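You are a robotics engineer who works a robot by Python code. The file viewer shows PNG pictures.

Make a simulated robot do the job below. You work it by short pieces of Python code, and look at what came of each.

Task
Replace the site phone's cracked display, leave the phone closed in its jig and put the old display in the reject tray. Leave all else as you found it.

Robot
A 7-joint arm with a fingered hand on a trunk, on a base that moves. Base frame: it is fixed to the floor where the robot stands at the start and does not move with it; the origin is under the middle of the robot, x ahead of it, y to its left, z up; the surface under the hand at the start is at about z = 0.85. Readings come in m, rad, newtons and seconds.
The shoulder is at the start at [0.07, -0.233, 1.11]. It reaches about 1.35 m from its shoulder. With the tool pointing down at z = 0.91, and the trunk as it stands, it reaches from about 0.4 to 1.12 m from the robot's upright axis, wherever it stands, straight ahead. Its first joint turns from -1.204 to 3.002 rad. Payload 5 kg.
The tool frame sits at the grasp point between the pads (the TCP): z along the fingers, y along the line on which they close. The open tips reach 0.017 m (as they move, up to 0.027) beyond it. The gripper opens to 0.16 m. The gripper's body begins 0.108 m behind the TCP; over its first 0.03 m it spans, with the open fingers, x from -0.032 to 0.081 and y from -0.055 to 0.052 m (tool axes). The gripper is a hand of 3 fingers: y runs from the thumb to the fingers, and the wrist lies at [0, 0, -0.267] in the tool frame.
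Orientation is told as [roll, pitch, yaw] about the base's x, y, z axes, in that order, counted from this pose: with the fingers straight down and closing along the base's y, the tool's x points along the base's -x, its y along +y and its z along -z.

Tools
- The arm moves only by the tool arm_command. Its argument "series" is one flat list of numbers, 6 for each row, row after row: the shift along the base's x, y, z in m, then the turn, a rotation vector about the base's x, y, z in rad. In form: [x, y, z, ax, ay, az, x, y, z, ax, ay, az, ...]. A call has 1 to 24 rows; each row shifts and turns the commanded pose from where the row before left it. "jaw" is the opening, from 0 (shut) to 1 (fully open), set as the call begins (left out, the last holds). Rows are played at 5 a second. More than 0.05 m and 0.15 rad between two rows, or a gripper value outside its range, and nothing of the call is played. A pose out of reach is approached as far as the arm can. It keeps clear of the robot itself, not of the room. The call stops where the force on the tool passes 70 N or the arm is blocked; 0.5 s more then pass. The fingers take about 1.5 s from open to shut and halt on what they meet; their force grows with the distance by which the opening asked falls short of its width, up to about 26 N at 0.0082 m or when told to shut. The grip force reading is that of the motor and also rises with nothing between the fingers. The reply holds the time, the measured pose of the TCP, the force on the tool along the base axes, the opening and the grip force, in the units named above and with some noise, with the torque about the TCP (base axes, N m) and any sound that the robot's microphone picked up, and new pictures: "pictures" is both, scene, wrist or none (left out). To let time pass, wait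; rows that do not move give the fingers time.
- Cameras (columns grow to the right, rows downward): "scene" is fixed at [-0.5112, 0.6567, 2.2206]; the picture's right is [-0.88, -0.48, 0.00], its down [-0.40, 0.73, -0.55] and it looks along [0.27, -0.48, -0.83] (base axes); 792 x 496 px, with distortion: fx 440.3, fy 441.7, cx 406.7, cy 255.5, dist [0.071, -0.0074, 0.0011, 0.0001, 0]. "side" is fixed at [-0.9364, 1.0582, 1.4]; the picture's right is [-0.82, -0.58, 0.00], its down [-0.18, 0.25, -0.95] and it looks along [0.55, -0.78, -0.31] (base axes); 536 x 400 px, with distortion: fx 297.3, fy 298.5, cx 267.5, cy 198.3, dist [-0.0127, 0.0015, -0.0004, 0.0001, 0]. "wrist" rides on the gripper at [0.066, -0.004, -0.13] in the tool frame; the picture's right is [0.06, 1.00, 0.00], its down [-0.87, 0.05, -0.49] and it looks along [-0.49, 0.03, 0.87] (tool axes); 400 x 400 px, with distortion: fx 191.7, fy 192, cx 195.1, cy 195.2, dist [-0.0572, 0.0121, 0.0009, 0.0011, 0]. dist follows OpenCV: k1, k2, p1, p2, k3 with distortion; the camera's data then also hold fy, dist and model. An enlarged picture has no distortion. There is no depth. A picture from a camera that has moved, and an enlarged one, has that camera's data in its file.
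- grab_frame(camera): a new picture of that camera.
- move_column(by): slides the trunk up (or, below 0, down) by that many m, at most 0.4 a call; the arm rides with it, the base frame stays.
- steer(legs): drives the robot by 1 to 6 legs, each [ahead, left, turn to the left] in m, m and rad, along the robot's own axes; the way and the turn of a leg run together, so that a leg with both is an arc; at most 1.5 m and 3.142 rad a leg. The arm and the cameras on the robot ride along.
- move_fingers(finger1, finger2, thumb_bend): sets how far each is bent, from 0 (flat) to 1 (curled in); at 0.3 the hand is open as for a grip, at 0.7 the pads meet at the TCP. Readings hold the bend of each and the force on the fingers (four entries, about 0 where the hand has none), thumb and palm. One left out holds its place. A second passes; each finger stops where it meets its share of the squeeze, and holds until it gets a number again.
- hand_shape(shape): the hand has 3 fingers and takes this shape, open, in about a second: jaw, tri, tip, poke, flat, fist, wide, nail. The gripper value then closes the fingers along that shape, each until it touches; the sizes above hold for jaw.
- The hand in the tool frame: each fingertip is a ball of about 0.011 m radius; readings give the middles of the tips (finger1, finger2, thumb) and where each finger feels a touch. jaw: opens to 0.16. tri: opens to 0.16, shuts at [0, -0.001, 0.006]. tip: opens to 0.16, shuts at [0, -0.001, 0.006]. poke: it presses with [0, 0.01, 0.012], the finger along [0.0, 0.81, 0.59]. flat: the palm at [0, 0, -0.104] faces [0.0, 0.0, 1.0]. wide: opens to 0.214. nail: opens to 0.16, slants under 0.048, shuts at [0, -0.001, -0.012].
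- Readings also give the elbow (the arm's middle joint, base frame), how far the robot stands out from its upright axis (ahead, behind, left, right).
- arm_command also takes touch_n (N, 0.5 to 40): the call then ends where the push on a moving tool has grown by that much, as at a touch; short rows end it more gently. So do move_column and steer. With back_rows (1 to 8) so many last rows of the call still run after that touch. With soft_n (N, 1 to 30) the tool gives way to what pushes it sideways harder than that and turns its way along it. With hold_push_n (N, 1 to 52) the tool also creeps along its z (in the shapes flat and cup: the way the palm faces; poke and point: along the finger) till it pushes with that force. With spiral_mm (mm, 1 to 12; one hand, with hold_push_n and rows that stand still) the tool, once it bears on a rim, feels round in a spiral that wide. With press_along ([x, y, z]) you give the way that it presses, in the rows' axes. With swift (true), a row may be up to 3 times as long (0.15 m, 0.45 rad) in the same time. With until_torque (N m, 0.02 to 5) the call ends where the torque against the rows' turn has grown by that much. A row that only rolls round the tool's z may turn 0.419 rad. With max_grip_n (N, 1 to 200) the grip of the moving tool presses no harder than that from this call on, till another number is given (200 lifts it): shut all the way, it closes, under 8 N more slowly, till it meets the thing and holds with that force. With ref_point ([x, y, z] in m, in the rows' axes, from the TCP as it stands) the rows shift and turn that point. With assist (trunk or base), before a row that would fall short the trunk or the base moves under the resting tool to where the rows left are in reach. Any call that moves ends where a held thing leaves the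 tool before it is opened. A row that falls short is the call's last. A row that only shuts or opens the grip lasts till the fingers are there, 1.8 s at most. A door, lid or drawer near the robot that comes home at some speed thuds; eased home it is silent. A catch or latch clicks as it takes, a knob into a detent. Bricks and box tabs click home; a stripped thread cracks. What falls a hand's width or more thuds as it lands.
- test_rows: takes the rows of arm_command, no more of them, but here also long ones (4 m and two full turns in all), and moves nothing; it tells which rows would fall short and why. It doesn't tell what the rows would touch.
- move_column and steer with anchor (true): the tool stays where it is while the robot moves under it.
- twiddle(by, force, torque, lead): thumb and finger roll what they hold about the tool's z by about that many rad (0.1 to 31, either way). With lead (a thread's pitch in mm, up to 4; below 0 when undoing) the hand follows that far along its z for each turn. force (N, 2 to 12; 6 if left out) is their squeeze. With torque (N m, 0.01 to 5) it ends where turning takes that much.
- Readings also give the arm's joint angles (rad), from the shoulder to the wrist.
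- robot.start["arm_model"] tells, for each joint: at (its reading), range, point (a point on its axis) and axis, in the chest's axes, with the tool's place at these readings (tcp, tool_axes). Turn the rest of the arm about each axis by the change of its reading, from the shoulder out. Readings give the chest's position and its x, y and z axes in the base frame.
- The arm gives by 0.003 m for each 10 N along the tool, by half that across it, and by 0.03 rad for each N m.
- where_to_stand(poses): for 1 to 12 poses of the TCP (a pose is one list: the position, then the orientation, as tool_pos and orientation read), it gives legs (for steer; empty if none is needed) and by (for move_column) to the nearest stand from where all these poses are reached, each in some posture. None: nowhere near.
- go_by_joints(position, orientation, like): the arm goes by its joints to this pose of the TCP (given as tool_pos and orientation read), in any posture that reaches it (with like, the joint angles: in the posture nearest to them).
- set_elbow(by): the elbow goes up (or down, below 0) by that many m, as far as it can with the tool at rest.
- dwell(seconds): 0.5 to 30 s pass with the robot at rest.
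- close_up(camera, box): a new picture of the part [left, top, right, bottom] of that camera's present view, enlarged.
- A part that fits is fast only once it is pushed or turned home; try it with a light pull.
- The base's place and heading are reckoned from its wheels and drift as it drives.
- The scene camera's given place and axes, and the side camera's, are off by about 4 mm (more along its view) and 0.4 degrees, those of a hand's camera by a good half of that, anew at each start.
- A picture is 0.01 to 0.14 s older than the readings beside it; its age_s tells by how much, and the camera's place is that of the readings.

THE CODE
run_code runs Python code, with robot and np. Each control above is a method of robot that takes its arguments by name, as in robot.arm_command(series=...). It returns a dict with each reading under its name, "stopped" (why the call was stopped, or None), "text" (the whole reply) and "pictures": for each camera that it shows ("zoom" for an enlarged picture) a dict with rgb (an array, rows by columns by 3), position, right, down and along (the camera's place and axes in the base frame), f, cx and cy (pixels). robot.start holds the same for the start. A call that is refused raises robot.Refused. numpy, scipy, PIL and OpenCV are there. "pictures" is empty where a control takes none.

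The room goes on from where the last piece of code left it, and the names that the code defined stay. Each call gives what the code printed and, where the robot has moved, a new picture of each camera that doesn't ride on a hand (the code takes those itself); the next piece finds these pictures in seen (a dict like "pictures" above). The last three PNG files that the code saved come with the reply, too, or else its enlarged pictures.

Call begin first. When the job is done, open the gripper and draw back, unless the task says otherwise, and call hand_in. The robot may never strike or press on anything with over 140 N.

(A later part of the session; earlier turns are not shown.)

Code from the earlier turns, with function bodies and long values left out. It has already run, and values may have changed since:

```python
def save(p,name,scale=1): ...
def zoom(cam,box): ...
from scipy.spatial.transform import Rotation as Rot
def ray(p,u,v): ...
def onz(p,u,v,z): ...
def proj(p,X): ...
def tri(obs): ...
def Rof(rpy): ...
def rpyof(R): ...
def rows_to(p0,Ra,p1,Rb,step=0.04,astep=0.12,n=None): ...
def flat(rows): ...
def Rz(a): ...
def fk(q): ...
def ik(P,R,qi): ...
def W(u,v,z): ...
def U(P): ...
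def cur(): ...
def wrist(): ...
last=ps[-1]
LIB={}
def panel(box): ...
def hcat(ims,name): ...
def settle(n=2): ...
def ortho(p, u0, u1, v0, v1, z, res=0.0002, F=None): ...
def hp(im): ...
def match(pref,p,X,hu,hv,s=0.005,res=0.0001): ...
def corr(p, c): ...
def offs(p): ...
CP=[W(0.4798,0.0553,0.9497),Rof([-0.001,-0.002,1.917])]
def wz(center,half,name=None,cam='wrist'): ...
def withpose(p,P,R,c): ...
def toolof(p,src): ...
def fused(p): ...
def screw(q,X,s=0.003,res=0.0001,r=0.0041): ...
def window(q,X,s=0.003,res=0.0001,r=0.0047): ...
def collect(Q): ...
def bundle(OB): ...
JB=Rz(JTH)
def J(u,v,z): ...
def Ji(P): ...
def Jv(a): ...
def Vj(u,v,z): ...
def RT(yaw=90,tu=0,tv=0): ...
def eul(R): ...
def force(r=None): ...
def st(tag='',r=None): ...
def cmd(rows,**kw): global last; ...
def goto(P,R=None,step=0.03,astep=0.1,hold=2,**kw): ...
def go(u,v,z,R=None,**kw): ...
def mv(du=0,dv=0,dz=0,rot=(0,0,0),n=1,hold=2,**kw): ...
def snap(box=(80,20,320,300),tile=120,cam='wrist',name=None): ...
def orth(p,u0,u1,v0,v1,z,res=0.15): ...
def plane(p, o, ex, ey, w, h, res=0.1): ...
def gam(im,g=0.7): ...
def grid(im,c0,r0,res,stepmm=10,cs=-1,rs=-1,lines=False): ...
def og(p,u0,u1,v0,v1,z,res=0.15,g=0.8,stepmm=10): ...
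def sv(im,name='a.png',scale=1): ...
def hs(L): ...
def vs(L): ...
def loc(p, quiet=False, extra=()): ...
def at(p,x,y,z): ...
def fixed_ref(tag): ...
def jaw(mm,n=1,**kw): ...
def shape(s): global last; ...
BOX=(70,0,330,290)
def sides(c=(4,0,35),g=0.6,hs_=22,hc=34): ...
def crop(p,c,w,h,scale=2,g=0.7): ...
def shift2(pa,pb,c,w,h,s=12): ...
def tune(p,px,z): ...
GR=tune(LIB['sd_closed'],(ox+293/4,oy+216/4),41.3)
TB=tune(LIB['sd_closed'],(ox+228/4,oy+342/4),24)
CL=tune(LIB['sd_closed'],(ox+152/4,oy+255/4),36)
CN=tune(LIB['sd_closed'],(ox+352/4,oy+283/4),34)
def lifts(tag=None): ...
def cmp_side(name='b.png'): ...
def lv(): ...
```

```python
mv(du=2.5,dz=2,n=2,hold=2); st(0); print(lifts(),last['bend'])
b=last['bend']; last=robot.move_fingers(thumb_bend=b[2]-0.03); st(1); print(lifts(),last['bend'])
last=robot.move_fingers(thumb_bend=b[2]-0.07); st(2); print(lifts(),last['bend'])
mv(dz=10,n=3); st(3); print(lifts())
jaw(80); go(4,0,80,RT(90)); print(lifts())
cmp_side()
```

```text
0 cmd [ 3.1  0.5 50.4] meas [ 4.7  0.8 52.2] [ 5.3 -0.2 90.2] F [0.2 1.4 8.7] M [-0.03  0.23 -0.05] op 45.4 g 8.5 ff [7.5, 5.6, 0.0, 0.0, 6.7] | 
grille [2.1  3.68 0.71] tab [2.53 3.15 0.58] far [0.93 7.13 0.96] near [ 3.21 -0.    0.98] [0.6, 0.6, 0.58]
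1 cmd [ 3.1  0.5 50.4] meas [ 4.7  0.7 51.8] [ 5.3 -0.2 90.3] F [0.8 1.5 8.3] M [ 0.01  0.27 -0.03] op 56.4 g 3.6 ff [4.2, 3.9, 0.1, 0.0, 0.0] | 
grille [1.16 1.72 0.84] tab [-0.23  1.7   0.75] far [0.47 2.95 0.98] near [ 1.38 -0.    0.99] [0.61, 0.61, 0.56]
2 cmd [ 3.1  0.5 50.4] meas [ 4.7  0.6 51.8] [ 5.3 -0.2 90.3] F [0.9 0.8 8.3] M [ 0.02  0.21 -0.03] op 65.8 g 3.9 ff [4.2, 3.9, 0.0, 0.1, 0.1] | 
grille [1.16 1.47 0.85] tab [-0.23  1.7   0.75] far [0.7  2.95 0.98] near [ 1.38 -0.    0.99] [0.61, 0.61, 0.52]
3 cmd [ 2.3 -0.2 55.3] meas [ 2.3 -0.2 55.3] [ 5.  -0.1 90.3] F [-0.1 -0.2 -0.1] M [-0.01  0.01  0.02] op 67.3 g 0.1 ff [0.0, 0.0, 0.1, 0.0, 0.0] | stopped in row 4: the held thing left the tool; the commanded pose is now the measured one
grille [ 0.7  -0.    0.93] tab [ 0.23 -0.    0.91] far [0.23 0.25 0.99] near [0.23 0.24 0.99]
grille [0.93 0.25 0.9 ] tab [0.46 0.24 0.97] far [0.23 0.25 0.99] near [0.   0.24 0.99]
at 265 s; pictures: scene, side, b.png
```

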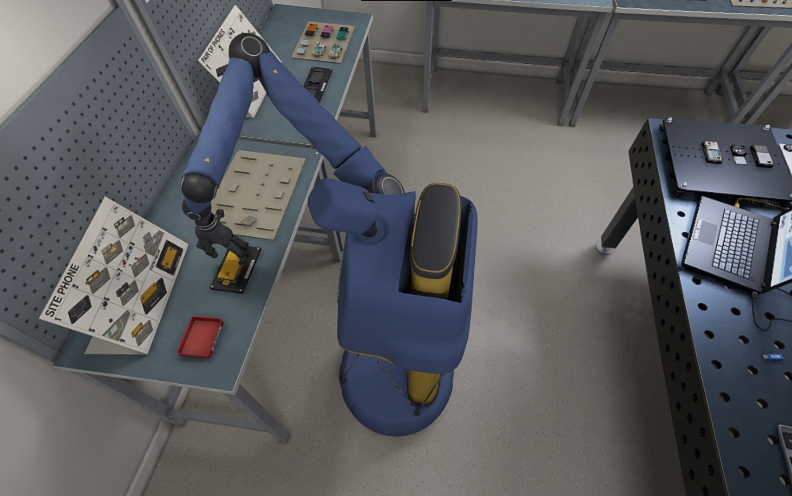

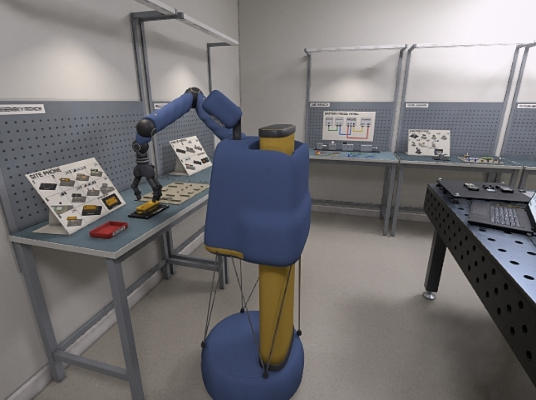

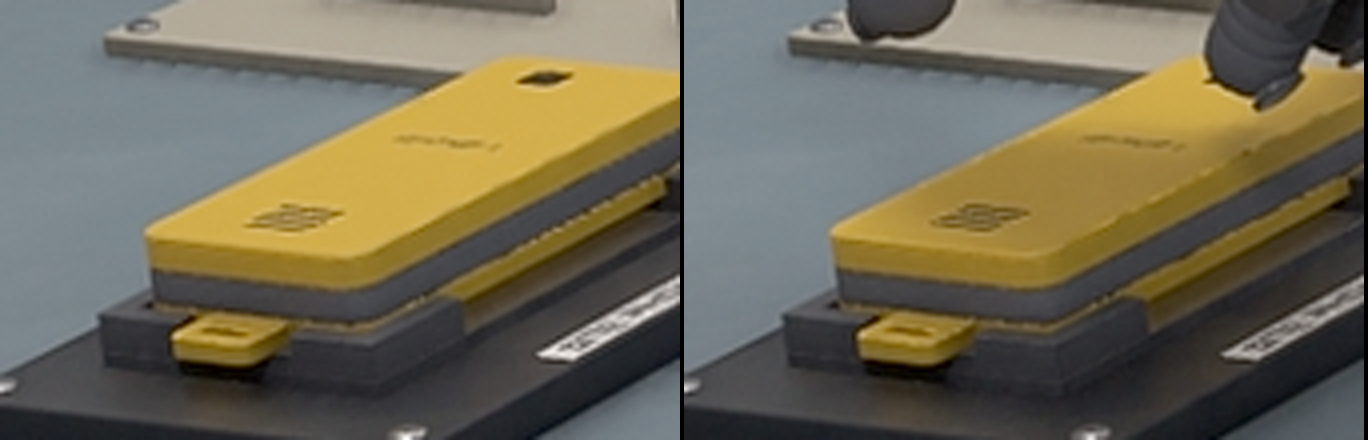

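```python
jaw(72); go(4,0,60,RT(90,0,0.7)); go(4,0,43.3,step=0.008,hold=3)
p=loc(snap(BOX,130)); e=J(4,0,43.0)-p['P']; print(Jv(e)*1000)
def resync(p):
    # take the visual pose as the commanded one (bookkeeping only)
    CP[0]=p['P'].copy(); CP[1]=p['R'].copy()
resync(p); go(4,0,50,RT(90,0,0.7)); go(4,0,43.0,step=0.007,hold=3); p=loc(snap(BOX,130))
jaw(60); jaw(0,n=8,max_grip_n=200); settle(3); st('grip'); print(last['touch'])
for i in range(7):
    mv(rot=(0,0,1.0),hold=2); st(i); print('   ',np.round(np.array(last['touch'])*1000,1).tolist())
    if abs(last['moment'][2])>0.85: break
print(lifts())
cmp_side()
```

```text
loc [5, 6, 7, 8] rms mm 0.05 tool [ 4.4 -1.4 43.5] [ 0.71 -0.18 89.94] cmd [ 4.   0.  43.3] [ 0.7  0.  90. ]
[-0.3956  1.4038 -0.503 ]
loc [5, 6, 7, 8] rms mm 0.05 tool [ 4.52  0.06 42.68] [ 0.69  0.15 89.95] cmd [ 4.  0. 43.] [ 0.7  0.  90. ]
grip cmd [ 4.  0. 43.] meas [ 3.5  0.2 42.5] [ 0.7  0.2 90. ] F [-0.1 -0.1 -0.1] M [ 0.03  0.04 -0.01] op 50.6 g 26.0 ff [12.1, 12.0, 0.0, 0.1, 23.9] | 
[[0.0148, 0.0277, 0.0058], [-0.0151, 0.0284, 0.0057], [0.0003, -0.028, 0.0048]]
0 cmd [ 4.  0. 43.] meas [ 3.3  0.3 42.4] [ 0.9  0.1 90.9] F [-0.5  0.8  0.1] M [ 0.06  0.03 -0.11] op 50.6 g 26.8 ff [12.4, 12.1, 0.0, 0.0, 24.2] | 
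    [[14.8, 27.3, 5.8], [-15.4, 27.7, 5.7], [-0.5, -28.5, 5.5]]
1 cmd [ 4.  0. 43.] meas [ 3.2  0.3 42.4] [ 0.9  0.1 91.5] F [0.3 0.7 0.3] M [-0.01 -0.01 -0.19] op 50.6 g 26.6 ff [12.6, 11.8, 0.0, 0.0, 24.7] | 
    [[15.1, 27.9, 5.8], [-15.1, 27.8, 5.5], [-0.2, -28.4, 5.1]]
2 cmd [ 4.  0. 43.] meas [ 3.2  0.3 42.5] [ 0.8 -0.1 92.3] F [-0.1  0.5  0.8] M [-0.04  0.   -0.44] op 50.4 g 25.7 ff [12.9, 11.8, 0.1, 0.0, 25.1] | 
    [[14.7, 28.0, 6.5], [-14.8, 26.9, 6.0], [0.0, -28.2, 5.0]]
3 cmd [ 4.  0. 43.] meas [ 3.1  0.4 42.5] [ 0.9  0.2 93.1] F [0.5 1.2 0.5] M [ 0.01 -0.03 -0.62] op 50.5 g 26.2 ff [13.4, 11.7, 0.1, 0.1, 25.4] | 
    [[14.9, 28.2, 5.3], [-15.3, 27.4, 5.9], [-0.1, -28.5, 5.1]]
4 cmd [ 4.  0. 43.] meas [ 5.1 -0.4 43. ] [ 1.   0.1 93.9] F [0.8 2.1 0.8] M [-0.02  0.01 -0.69] op 50.3 g 26.2 ff [13.9, 11.5, 0.0, 0.0, 25.8] | 
    [[16.3, 28.6, 6.3], [-15.0, 27.0, 6.8], [-0.1, -27.8, 5.1]]
5 cmd [ 4.  0. 43.] meas [ 5.  -0.2 43. ] [ 0.6  0.1 94.6] F [-0.5  1.9  0.4] M [-0.01  0.07 -0.75] op 50.2 g 25.9 ff [14.7, 11.5, 0.1, 0.1, 25.7] | 
    [[16.9, 28.4, 6.0], [-14.5, 26.9, 6.1], [-0.9, -29.3, 5.2]]
6 cmd [ 4.  0. 43.] meas [ 5.1 -0.1 43.1] [ 0.7  0.2 95.7] F [-0.3  2.5  0.8] M [-0.    0.05 -0.74] op 50.0 g 26.3 ff [15.5, 12.3, 0.0, 0.1, 24.8] | 
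    [[16.0, 29.5, 6.1], [-16.3, 25.7, 6.2], [-0.9, -29.0, 5.1]]
grille [ 0.93 -0.    0.95] tab [ 0.69 -0.    0.97] far [ 0.7 -0.   1. ] near [ 0.46 -0.    0.99]
at 279 s; pictures: scene, side, b.png
```

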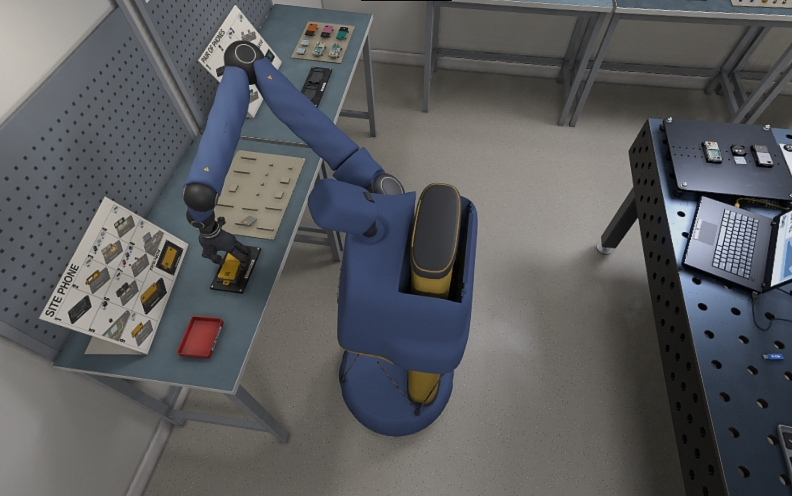

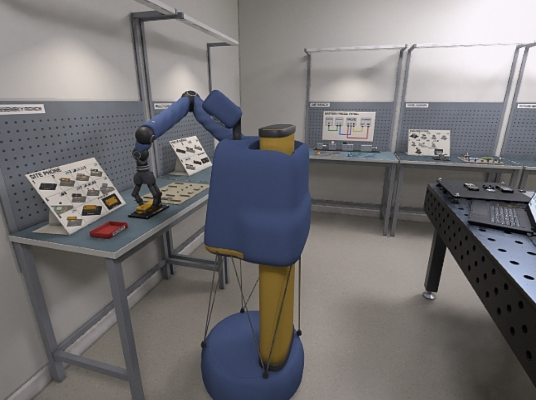

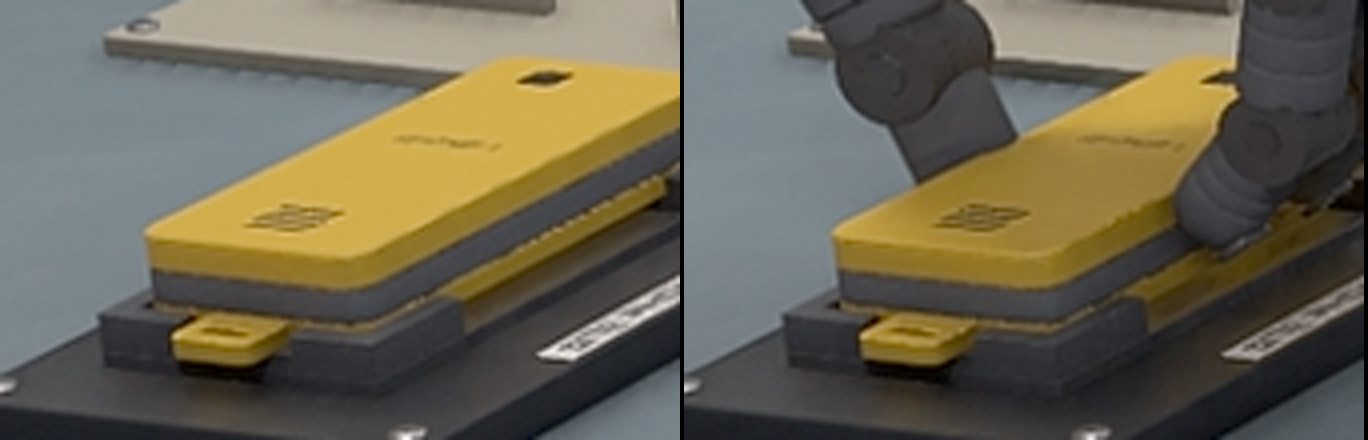

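```python
for i in range(5):
    mv(dz=0.8,rot=(0,0,0.7),hold=0); st(i); print('   ',lifts()); L=lv()
    if L.max()>2.2 or abs(L[0]-L[1])>0.9: break
cmp_side()
```

```text
0 cmd [ 4.   0.  43.8] meas [ 5.  -0.4 43.3] [ 0.9  0.1 96.6] F [-1.8  4.2 -0.5] M [ 0.03 -0.02 -0.83] op 50.0 g 26.1 ff [15.5, 11.3, 0.1, 0.0, 25.5] | 
    grille [ 1.16 -0.    0.93] tab [ 0.92 -0.    0.97] far [ 0.7 -0.   1. ] near [ 0.23 -0.    0.99]
1 cmd [ 4.   0.  44.6] meas [ 4.1  1.2 43.5] [ 0.6 -0.1 97. ] F [-3.   3.3 -2.6] M [ 0.01  0.1  -0.84] op 49.9 g 26.1 ff [15.7, 11.8, 0.1, 0.0, 24.6] | 
    grille [ 1.4  -0.    0.89] tab [0.92 0.24 0.97] far [ 0.7 -0.   1. ] near [0.69 0.24 0.99]
2 cmd [ 4.   0.  45.4] meas [ 3.9  1.3 43.7] [ 0.8  0.3 97.6] F [-0.5  2.6 -4.1] M [ 0.    0.   -0.84] op 49.9 g 25.9 ff [15.4, 10.8, 0.0, 0.1, 26.1] | 
    grille [1.16 0.25 0.85] tab [0.69 0.24 0.97] far [0.7  0.25 0.99] near [0.46 0.24 0.99]
3 cmd [ 4.   0.  46.2] meas [ 3.3 -0.  44.1] [ 0.9  0.2 98.4] F [ 0.1  1.  -4.8] M [ 0.   -0.02 -0.87] op 50.5 g 26.2 ff [15.5, 10.5, 0.0, 0.1, 26.2] | 
    grille [1.4  0.98 0.92] tab [0.69 0.97 0.96] far [0.7  0.74 0.99] near [0.69 0.97 0.99]
4 cmd [ 4.  0. 47.] meas [ 3.4 -0.4 44.6] [ 0.7  0.  98.9] F [-1.1  4.  -6.9] M [ 0.09  0.01 -0.85] op 50.4 g 26.1 ff [16.1, 10.5, 0.0, 0.0, 25.9] | 
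    grille [1.16 1.72 0.89] tab [0.69 1.45 0.95] far [0.7  1.23 0.99] near [0.46 1.45 0.99]
at 282 s; pictures: scene, side, b.png
```

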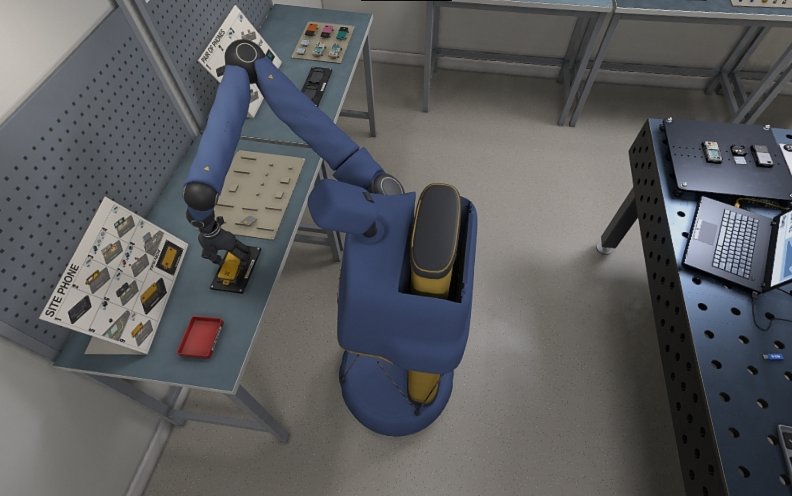

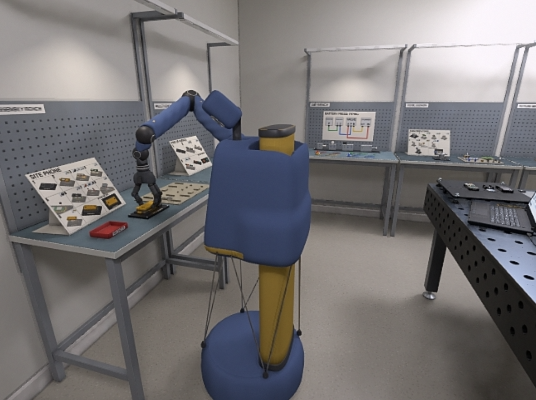

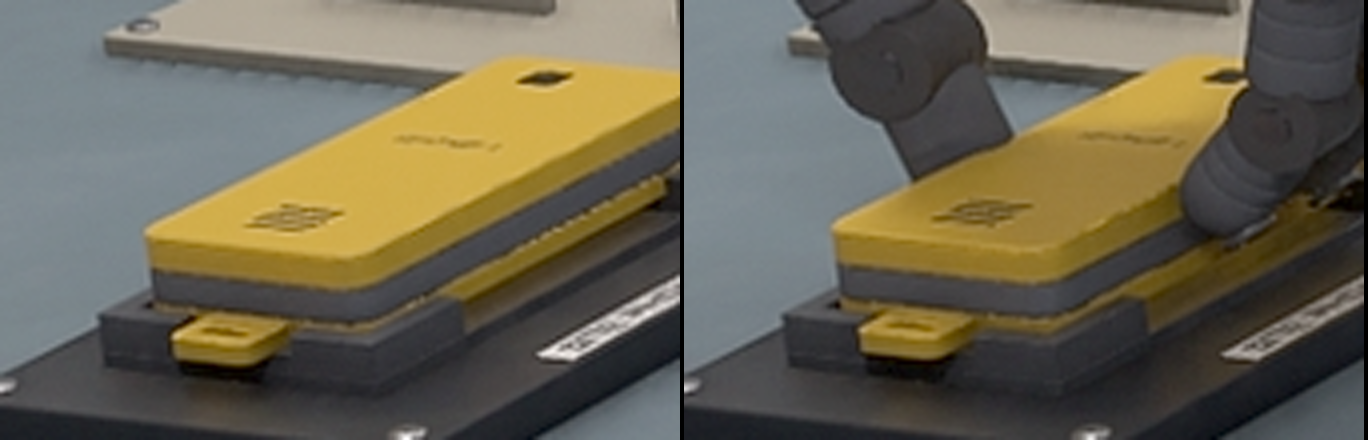

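```python
mv(dz=-2.5,rot=(0,0,-2.5),n=2); st(); mv(dz=-1.0,rot=(0,0,-0.5)); st()
jaw(72,n=3); mv(dz=15,n=2); print(lifts())
go(4,120,90,RT(90),hold=3); jaw(120); pt=loc(snap((110,0,290,200),75,name='tab1'))
go(4,60,90,RT(45)); go(4,70,85,RT(0,0,-30),hold=3); pt2=loc(snap((60,20,280,200),75,name='tab2'))
a=og(pt,-35,45,40,100,25.5,0.1,stepmm=5)
b=grid(gam(plane(pt2,(-6,100,45),(0,-1,0),(0,0,-1),60,40,0.1),0.6),100,45,0.1,5)
sv(hs([a,b]))
```

```text
cmd [ 4.   0.  44.5] meas [ 3.3 -0.2 44.2] [ 0.8  0.3 97.6] F [ 0.2  1.7 -0.2] M [ 0.02  0.   -0.45] op 50.5 g 26.2 ff [14.4, 11.2, 0.1, 0.0, 26.1] | 
 cmd [ 4.   0.  43.5] meas [ 3.9 -0.  42.5] [ 0.9  0.2 96.9] F [-2.4  0.8  0.7] M [-0.    0.02 -0.31] op 50.5 g 26.8 ff [15.3, 11.4, 0.0, 0.0, 24.2] | 
grille [ 0.93 -0.    0.95] tab [ 0.69 -0.    0.97] far [ 0.47 -0.    0.99] near [ 0.   -0.    0.99]
loc [3, 5, 7] rms mm 0.05 tool [  4.87 119.83  90.07] [-0.04  0.2  90.34] cmd [  4. 120.  90.] [ 0.  0. 90.]
loc [3, 5, 7] rms mm 0.15 tool [ 3.75 69.98 84.59] [  0.09 -29.78   0.07] cmd [ 4. 70. 85.] [  0. -30.  -0.]
at 294 s; pictures: scene, side, a.png
```

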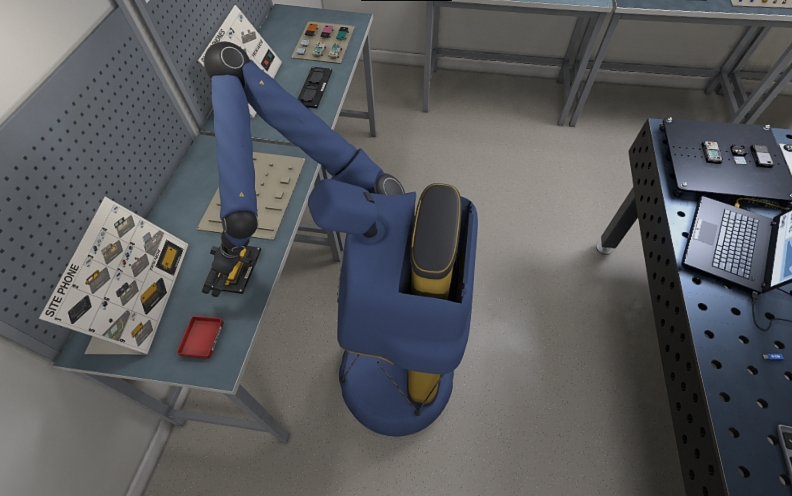

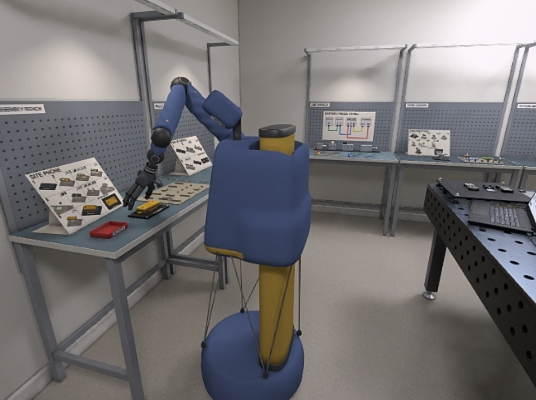

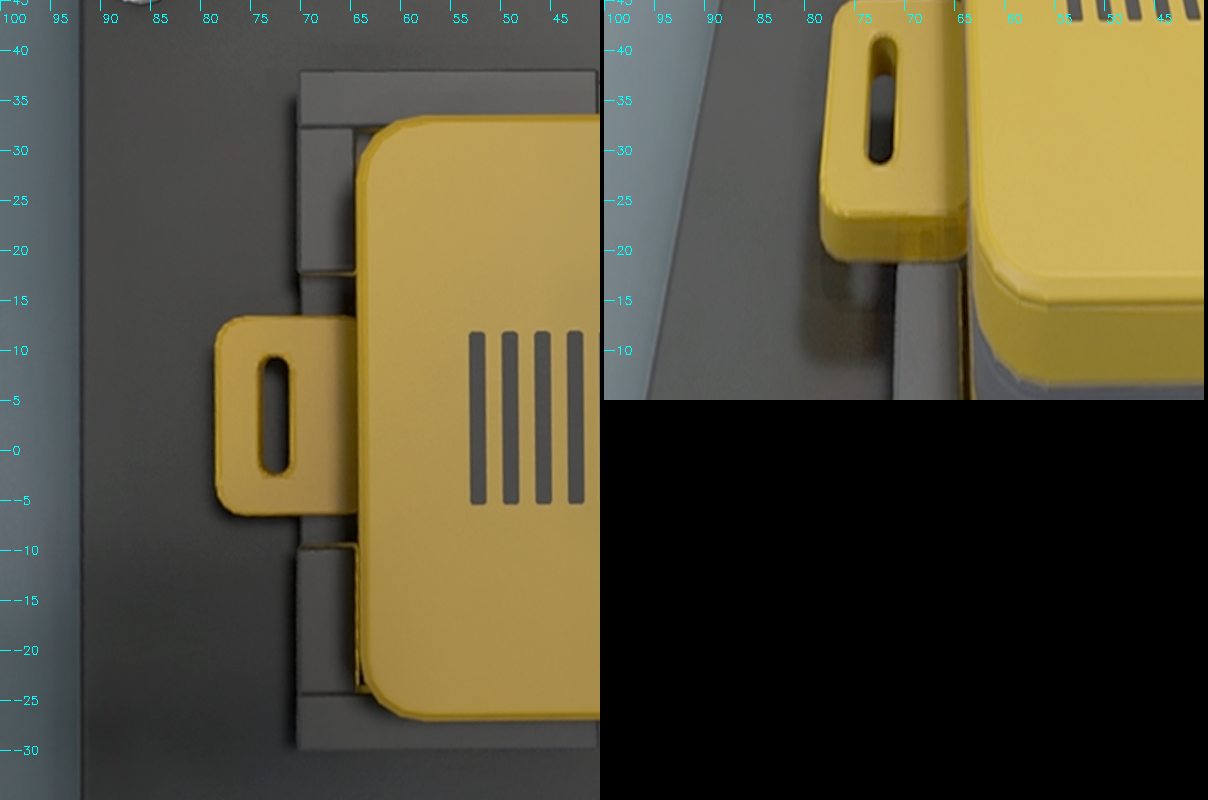

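```python
def fing(**kw):
    global last
    last=robot.move_fingers(**kw); return last
def tips(r=None): return np.array((r or last)['fingertips'])*1000
def tipsJ(P=None,R=None):
    if P is None: P,R=cur()
    return np.array([Ji(P+R@t/1000) for t in tips()])
def RP(pitch,yaw=78.2): return JB@Rot.from_rotvec([np.radians(-pitch),0,0]).as_matrix()@Rof([0,0,np.radians(yaw)])
go(4,120,110,RT(45)); go(4,150,70,RP(20)); jaw(70)
for b in [0.0,0.1,0.2,0.6,0.66,0.70,0.73,0.76,0.8]:
    fing(finger2=b); settle(1); print(b,tips().round(1).tolist(),last['bend'])
fing(finger2=0.72); print(tipsJ().round(1))
```

```text
0.0 [[15.2, 45.8, 6.3], [-15.1, 112.8, -6.4], [0.1, -46.6, 5.6]] [0.53, 0.13, 0.47]
0.1 [[15.2, 45.8, 6.3], [-15.7, 115.0, -7.2], [0.1, -46.6, 5.6]] [0.53, 0.1, 0.46]
0.2 [[15.2, 45.8, 6.3], [-15.5, 104.1, -0.6], [0.1, -46.6, 5.6]] [0.53, 0.2, 0.52]
0.6 [[15.2, 45.8, 6.3], [-14.3, 40.4, 11.4], [0.1, -46.6, 5.6]] [0.53, 0.54, 0.52]
0.66 [[15.2, 45.8, 6.3], [-14.4, 18.6, 7.2], [0.1, -46.6, 5.6]] [0.53, 0.66, 0.52]
0.7 [[15.2, 45.8, 6.3], [-15.0, 11.4, 7.2], [0.1, -46.6, 5.6]] [0.53, 0.7, 0.52]
0.73 [[15.2, 45.8, 6.3], [-14.7, 3.9, 2.2], [0.1, -46.6, 5.6]] [0.53, 0.73, 0.52]
0.76 [[15.2, 45.8, 6.3], [-14.2, -2.3, -2.9], [0.1, -46.6, 5.6]] [0.53, 0.76, 0.52]
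0.8 [[15.2, 45.8, 6.3], [-15.0, -9.2, -10.0], [0.1, -46.6, 5.6]] [0.53, 0.8, 0.52]
[[-42.6 141.9  66.5]
 [  5.3 163.   63.3]
 [ 51.  138.   68.2]]
at 313 s; pictures: scene, side
```

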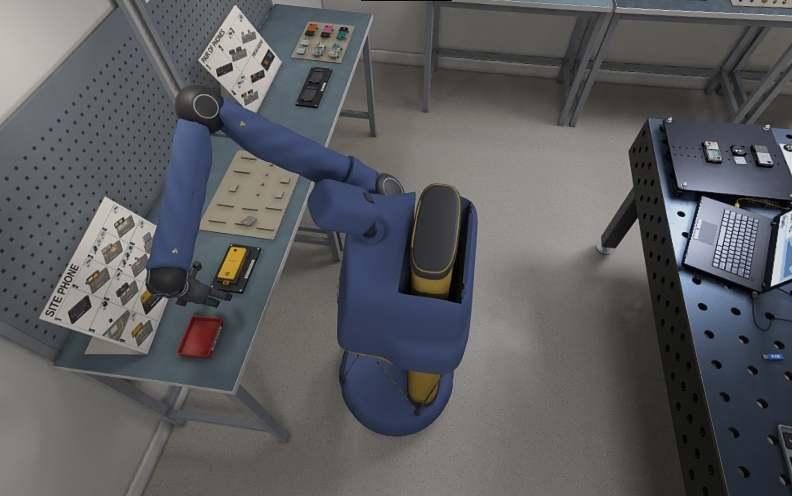

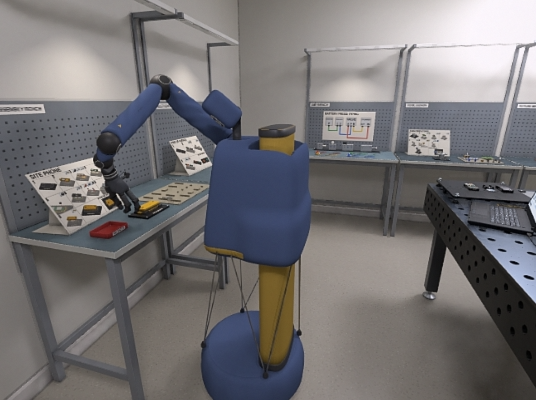

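```python
fing(finger2=0.70); go(4,145,30,RP(24),hold=2); print(tipsJ().round(1))
go(4,145,12,step=0.002,hold=0,touch_n=2); settle(2); print(tipsJ().round(1),last.get('touch'))
for i in range(8):
    mv(dz=-1.5,hold=2); st(i); print('    ',tips()[1].round(1),tipsJ()[1].round(1),np.round(np.array(last['touch'][1] if len(last['touch'])>1 else last['touch'][0],float)*1000,1) if last.get('touch') else None)
    if force()[2]>20: break
sv(sides((4,160,25)),'b.png')
mv(dz=25,n=3); st()
```

```text
[[-42.8 136.3  26.6]
 [ -2.3 157.5  17.9]
 [ 50.8 132.8  28.8]]
STOPPED cmd [  4.2 144.7  27.5] meas [  4.2 144.7  27.5] [-5.  23.6 77.1] F [0.9 0.5 3.4] M [ 0.03 -0.   -0.02] op 78.4 g 1.8 ff [0.0, 4.2, 0.0, 0.0, 0.0] | stopped in row 5: the force on the tool changed by as much as was asked; the commanded pose now lies on the row's line, as far along as the tool got
[[-44.6 136.4  23.1]
 [ -4.5 157.6  13.4]
 [ 49.  132.9  25.1]] [None, [-0.0215, 0.0101, 0.019], None]
0 cmd [  4.2 144.7  26. ] meas [  3.6 143.1  26. ] [-5.  23.6 77.1] F [0.5 0.1 2.3] M [0.13 0.06 0.01] op 78.4 g 3.0 ff [0.1, 6.3, 0.0, 0.0, 0.0] | 
     [-15.1  13.    5.8] [ -6.  156.6  13.6] [-21.1  10.   17.8]
1 cmd [  4.2 144.7  24.5] meas [  5.1 143.7  25. ] [-5.2 23.7 77.1] F [ 0.8 -0.5  4.5] M [ 0.07 -0.05 -0.03] op 78.4 g 3.3 ff [0.0, 6.8, 0.0, 0.1, 0.0] | 
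     [-15.9  12.4   5.2] [ -3.8 158.1  12.8] [-20.9   9.5  17.4]
2 cmd [  4.2 144.7  23. ] meas [  5.4 144.2  22.7] [-5.  23.6 77.1] F [-1.7 -0.5 10.2] M [ 0.09 -0.06 -0.03] op 78.4 g 3.4 ff [0.0, 6.4, 0.1, 0.1, 0.1] | 
     [-14.7   7.7   3.9] [  0.8 157.1  12.6] [-21.4   3.7  15.8]
3 cmd [  4.2 144.7  21.5] meas [  4.5 145.   22.4] [-4.9 23.4 77.3] F [-3.3  0.9 12.4] M [0.17 0.04 0.02] op 78.4 g 6.7 ff [0.0, 13.5, 0.1, 0.1, 0.0] | 
     [-15.    4.4   4.9] [  3.2 157.2  11.6] [-20.9   2.3  16.2]
4 cmd [  4.2 144.7  20. ] meas [  6.  143.9  23.6] [-5.2 23.3 76.9] F [ 1.8 -1.2 16.7] M [ 0.18 -0.06 -0.07] op 78.4 g 8.0 ff [0.0, 16.0, 0.0, 0.1, 0.0] | 
     [-15.3   7.3   4.3] [  2.1 157.3  13. ] [-20.6   4.8  15.3]
5 cmd [  4.2 144.7  18.5] meas [  4.5 143.9  22. ] [-5.  23.4 77.1] F [-1.1 -1.3 16.1] M [0.19 0.06 0.05] op 78.4 g 7.7 ff [0.1, 15.5, 0.1, 0.0, 0.1] | 
     [-14.5   7.1   2.7] [  0.6 157.1  13.2] [-21.    3.2  14.1]
6 cmd [  4.2 144.7  17. ] meas [  5.7 144.2  20.7] [-5.  23.3 77.1] F [-4.5 -1.5 19.9] M [0.27 0.   0.06] op 78.4 g 9.3 ff [0.0, 18.9, 0.1, 0.0, 0.0] | 
     [-14.7   6.    2.7] [  2.8 157.4  11.9] [-21.4   2.   13.2]
7 cmd [  4.2 144.7  15.5] meas [  3.9 144.   19.4] [-4.9 23.3 77.2] F [-5.7 -1.1 18.6] M [0.28 0.03 0.12] op 78.4 g 9.0 ff [0.0, 18.1, 0.1, 0.0, 0.1] | 
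     [-15.    4.4   1.2] [  2.7 157.8  12. ] [-21.   -0.2  12.2]
 cmd [  4.2 144.7  40.5] meas [  4.4 143.8  38.5] [-5.  23.8 77.2] F [0.1 0.1 0. ] M [ 0.    0.   -0.01] op 78.4 g 0.0 ff [0.0, 0.0, 0.0, 0.0, 0.0] |
at 327 s; pictures: scene, side, b.png
```

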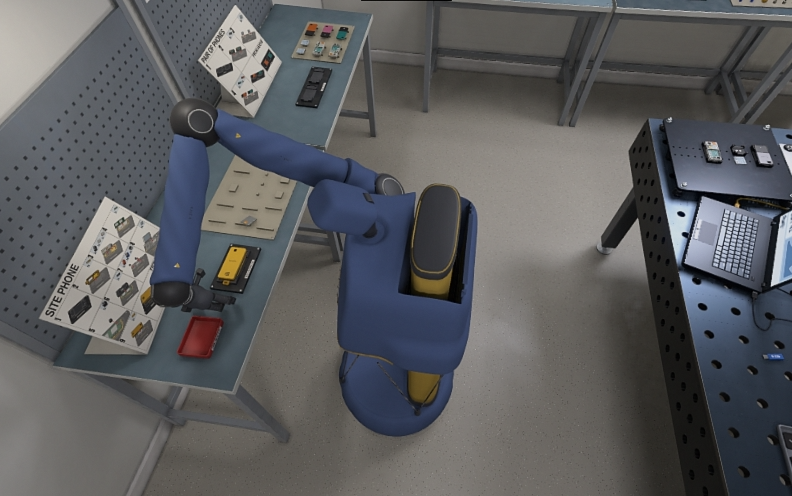

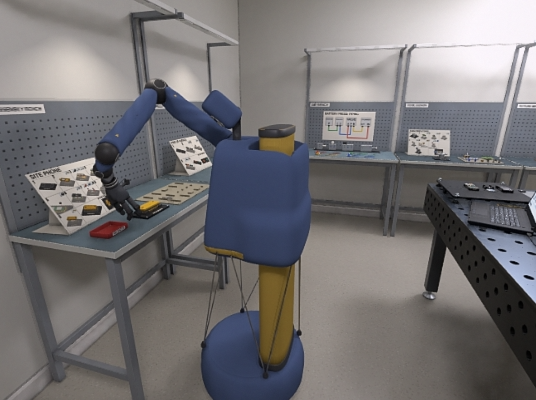

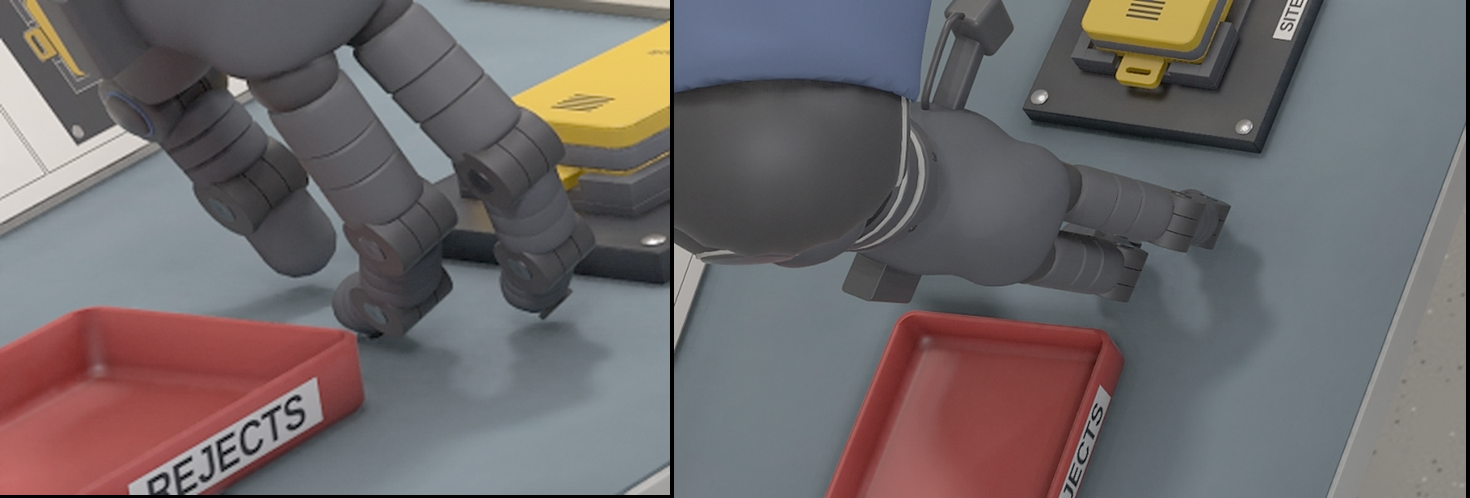

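```python
def poseM(M,u,v,z,R): return J(u,v,z)-R@np.array(M)/1000
go(4,120,75,RP(0)); jaw(76,n=2); fing(finger2=0.685); print(tips().round(1),last['bend'])
M0=(7.5,1.5,5.5)
goto(poseM(M0,3.5,52.5,55,RP(-3)),RP(-3),hold=3)
BOX2=(60,0,340,260)
p=loc(snap(BOX2,130)); resync(p); print(tipsJ(p['P'],p['R']).round(1))
goto(poseM(M0,3.5,52.5,38.0,RP(-3)),RP(-3),step=0.004,hold=3,touch_n=2.5); st()
p=loc(snap(BOX2,110)); print(tipsJ(p['P'],p['R']).round(1),last.get('touch'))
sv(gam(p['rgb'],0.7),'a.png'); sv(sides((0,55,35)),'b.png')
```

```text
[[ 14.6  48.    6.8]
 [-14.9  16.2   7.4]
 [ -1.  -50.5   5.1]] [0.51, 0.67, 0.51]
loc [3, 4, 5] rms mm 0.06 tool [ 7.03 58.81 57.29] [ 0.68 -2.96 78.33] cmd [ 6.5  59.24 60.86] [ 0.61 -2.94 78.18]
[[-42.9  54.6  50.3]
 [ -4.7  76.6  52.3]
 [ 56.7  49.9  51.7]]
 cmd [ 6.5 59.2 43.9] meas [ 6.1 58.7 44.4] [ 0.7 -2.9 78.5] F [-0.2  0.1 -0.2] M [ 0.02  0.03 -0.01] op 84.5 g 0.0 ff [0.0, 0.0, 0.0, 0.0, 0.0] | 
loc [3, 4, 5, 7] rms mm 0.04 tool [ 6.68 58.42 44.53] [ 0.67 -2.92 78.34] cmd [ 6.5  59.24 43.86] [ 0.61 -2.94 78.18]
[[-43.3  54.2  37.6]
 [ -5.   76.2  39.6]
 [ 56.3  49.5  38.9]] None
at 334 s; pictures: scene, side, a.png, b.png
```

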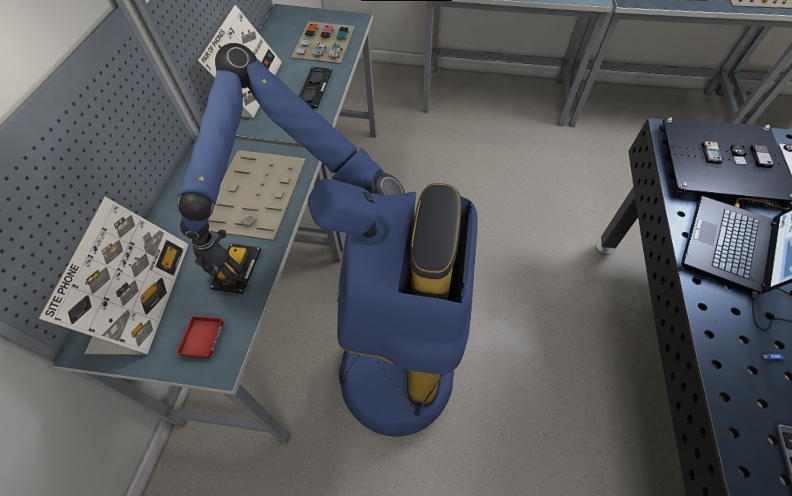

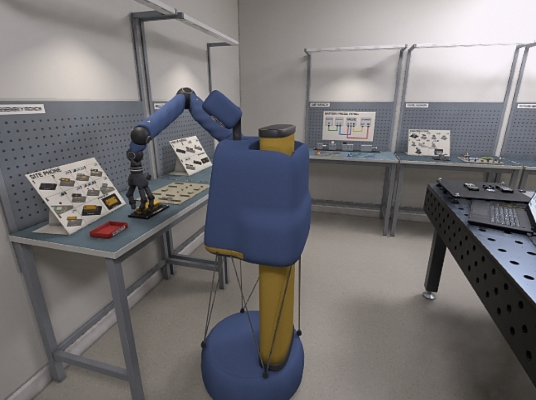

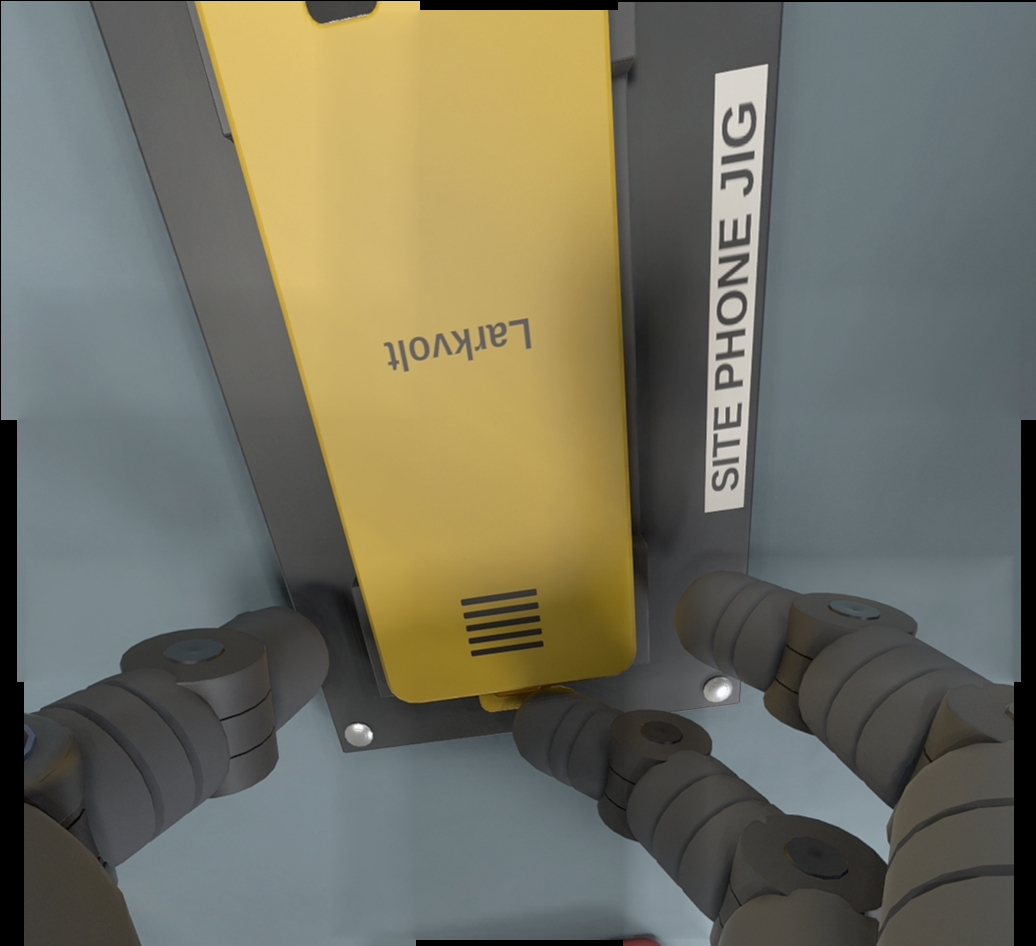

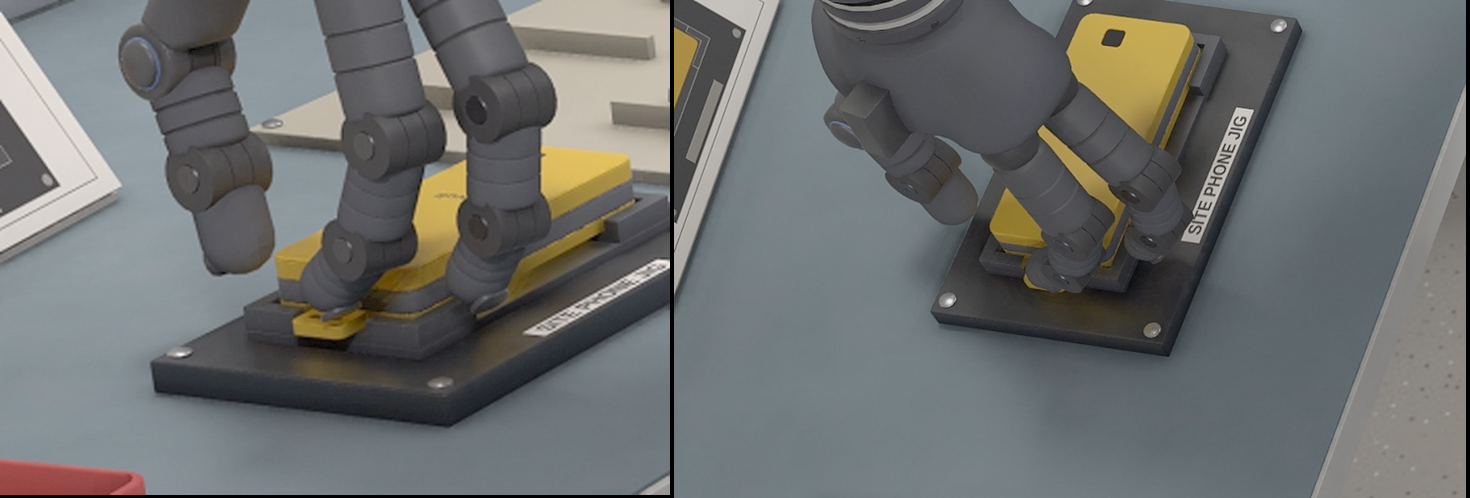

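```python
def tch(r=None):
    t=(r or last).get('touch'); P,R=cur()
    return [None if x is None else Ji(P+R@np.array(x)).round(1).tolist() for x in t] if t else None
fing(finger2=0.70); mv(du=-1.0,dz=-0.3); print(tips().round(1).tolist())
fing(finger1=0.53,thumb_bend=0.53); fing(finger1=0.7,thumb_bend=0.7); settle(3); st('pinch'); print(tips().round(1).tolist(),tch())
p=loc(snap(BOX2,130)); print(tipsJ(p['P'],p['R']).round(1))
sv(sides((0,55,35)),'b.png')
```

```text
[[14.6, 48.0, 6.8], [-14.8, 11.2, 5.5], [-1.0, -50.5, 5.1]]
pinch cmd [ 5.5 59.2 43.6] meas [ 7.4 57.8 47.3] [ 0.4 -3.  78.2] F [ 6.5 -0.9  4.9] M [-0.06 -0.1   0.03] op 57.7 g 10.7 ff [7.7, 0.0, 0.1, 0.1, 14.0] | 
[[15.1, 38.3, 11.7], [-14.8, 11.2, 5.5], [-0.3, -33.8, 9.6]] [[-24.8, 51.2, 35.9], None, [32.1, 51.8, 37.2]]
loc [3, 4, 5] rms mm 0.02 tool [ 7.72 57.87 46.62] [ 0.52 -2.99 78.23] cmd [ 5.5  59.24 43.56] [ 0.61 -2.94 78.18]
[[-32.8  51.5  34.5]
 [ -0.2  74.9  42. ]
 [ 40.9  51.8  36.7]]
at 338 s; pictures: scene, side, b.png
```

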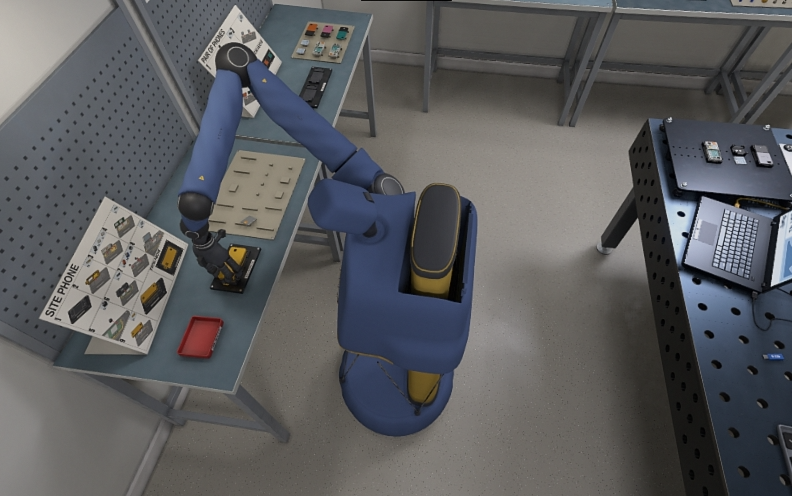

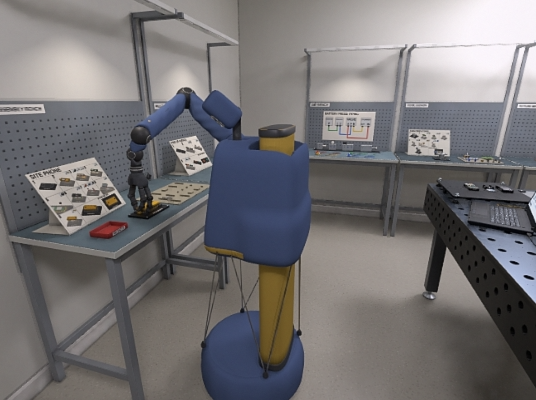

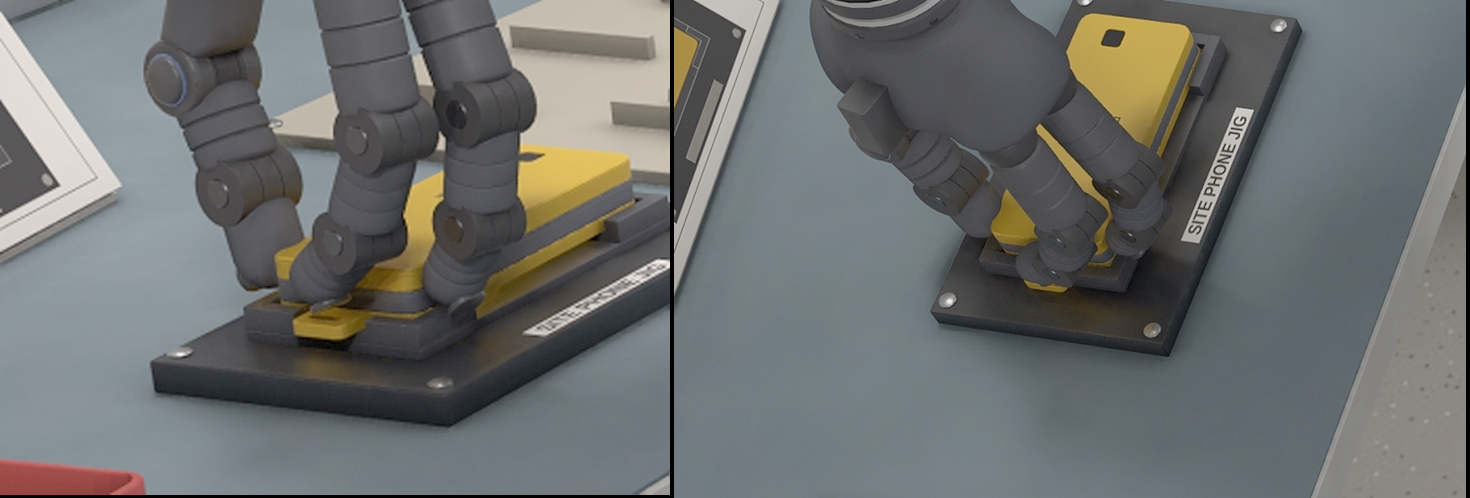

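```python
fing(finger1=0.5,thumb_bend=0.5); mv(dz=8); jaw(72,n=3)
goto(poseM(M0,3.5,52.5,46,RP(-3)),RP(-3),hold=3); p=loc(snap(BOX2,130)); resync(p)
goto(poseM(M0,3.5,52.5,37.8,RP(-3)),RP(-3),step=0.004,hold=3); p=loc(snap(BOX2,130)); print(tipsJ(p['P'],p['R']).round(1))
jaw(62); jaw(0,n=10,max_grip_n=200); settle(3); st('pinch'); print(tips().round(1).tolist(),tch())
p=loc(snap(BOX2,130)); print(tipsJ(p['P'],p['R']).round(1))
sv(sides((0,55,35)),'b.png')
```

```text
loc [3, 4, 5] rms mm 0.05 tool [ 7.05 58.21 52.45] [ 0.67 -2.91 78.35] cmd [ 6.5  59.24 51.86] [ 0.61 -2.94 78.18]
loc [3, 4, 5] rms mm 0.03 tool [ 6.45 59.81 44.07] [ 0.42 -3.12 77.91] cmd [ 6.5  59.24 43.66] [ 0.61 -2.94 78.18]
[[-42.3  55.3  36.2]
 [-37.4  84.5  39.4]
 [ 54.8  49.4  38.7]]
pinch cmd [ 6.5 59.2 43.7] meas [ 7.  59.2 44.6] [ 0.2 -3.2 78. ] F [ 4.2 -0.7  0.4] M [-0.02 -0.02 -0.02] op 34.7 g 26.0 ff [15.9, 0.0, 0.0, 0.1, 20.2] | 
[[14.9, 36.1, 5.6], [-15.3, -7.3, -1.7], [-0.1, -33.1, 4.6]] [[-25.6, 52.3, 38.8], None, [31.1, 52.4, 40.3]]
loc [3, 4, 5] rms mm 0.04 tool [ 7.58 59.44 44.14] [ 0.34 -3.11 77.85] cmd [ 6.5  59.24 43.66] [ 0.61 -2.94 78.18]
[[-30.8  52.8  38. ]
 [ 17.9  72.8  46.6]
 [ 40.   52.8  39.4]]
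at 348 s; pictures: scene, side, b.png
```

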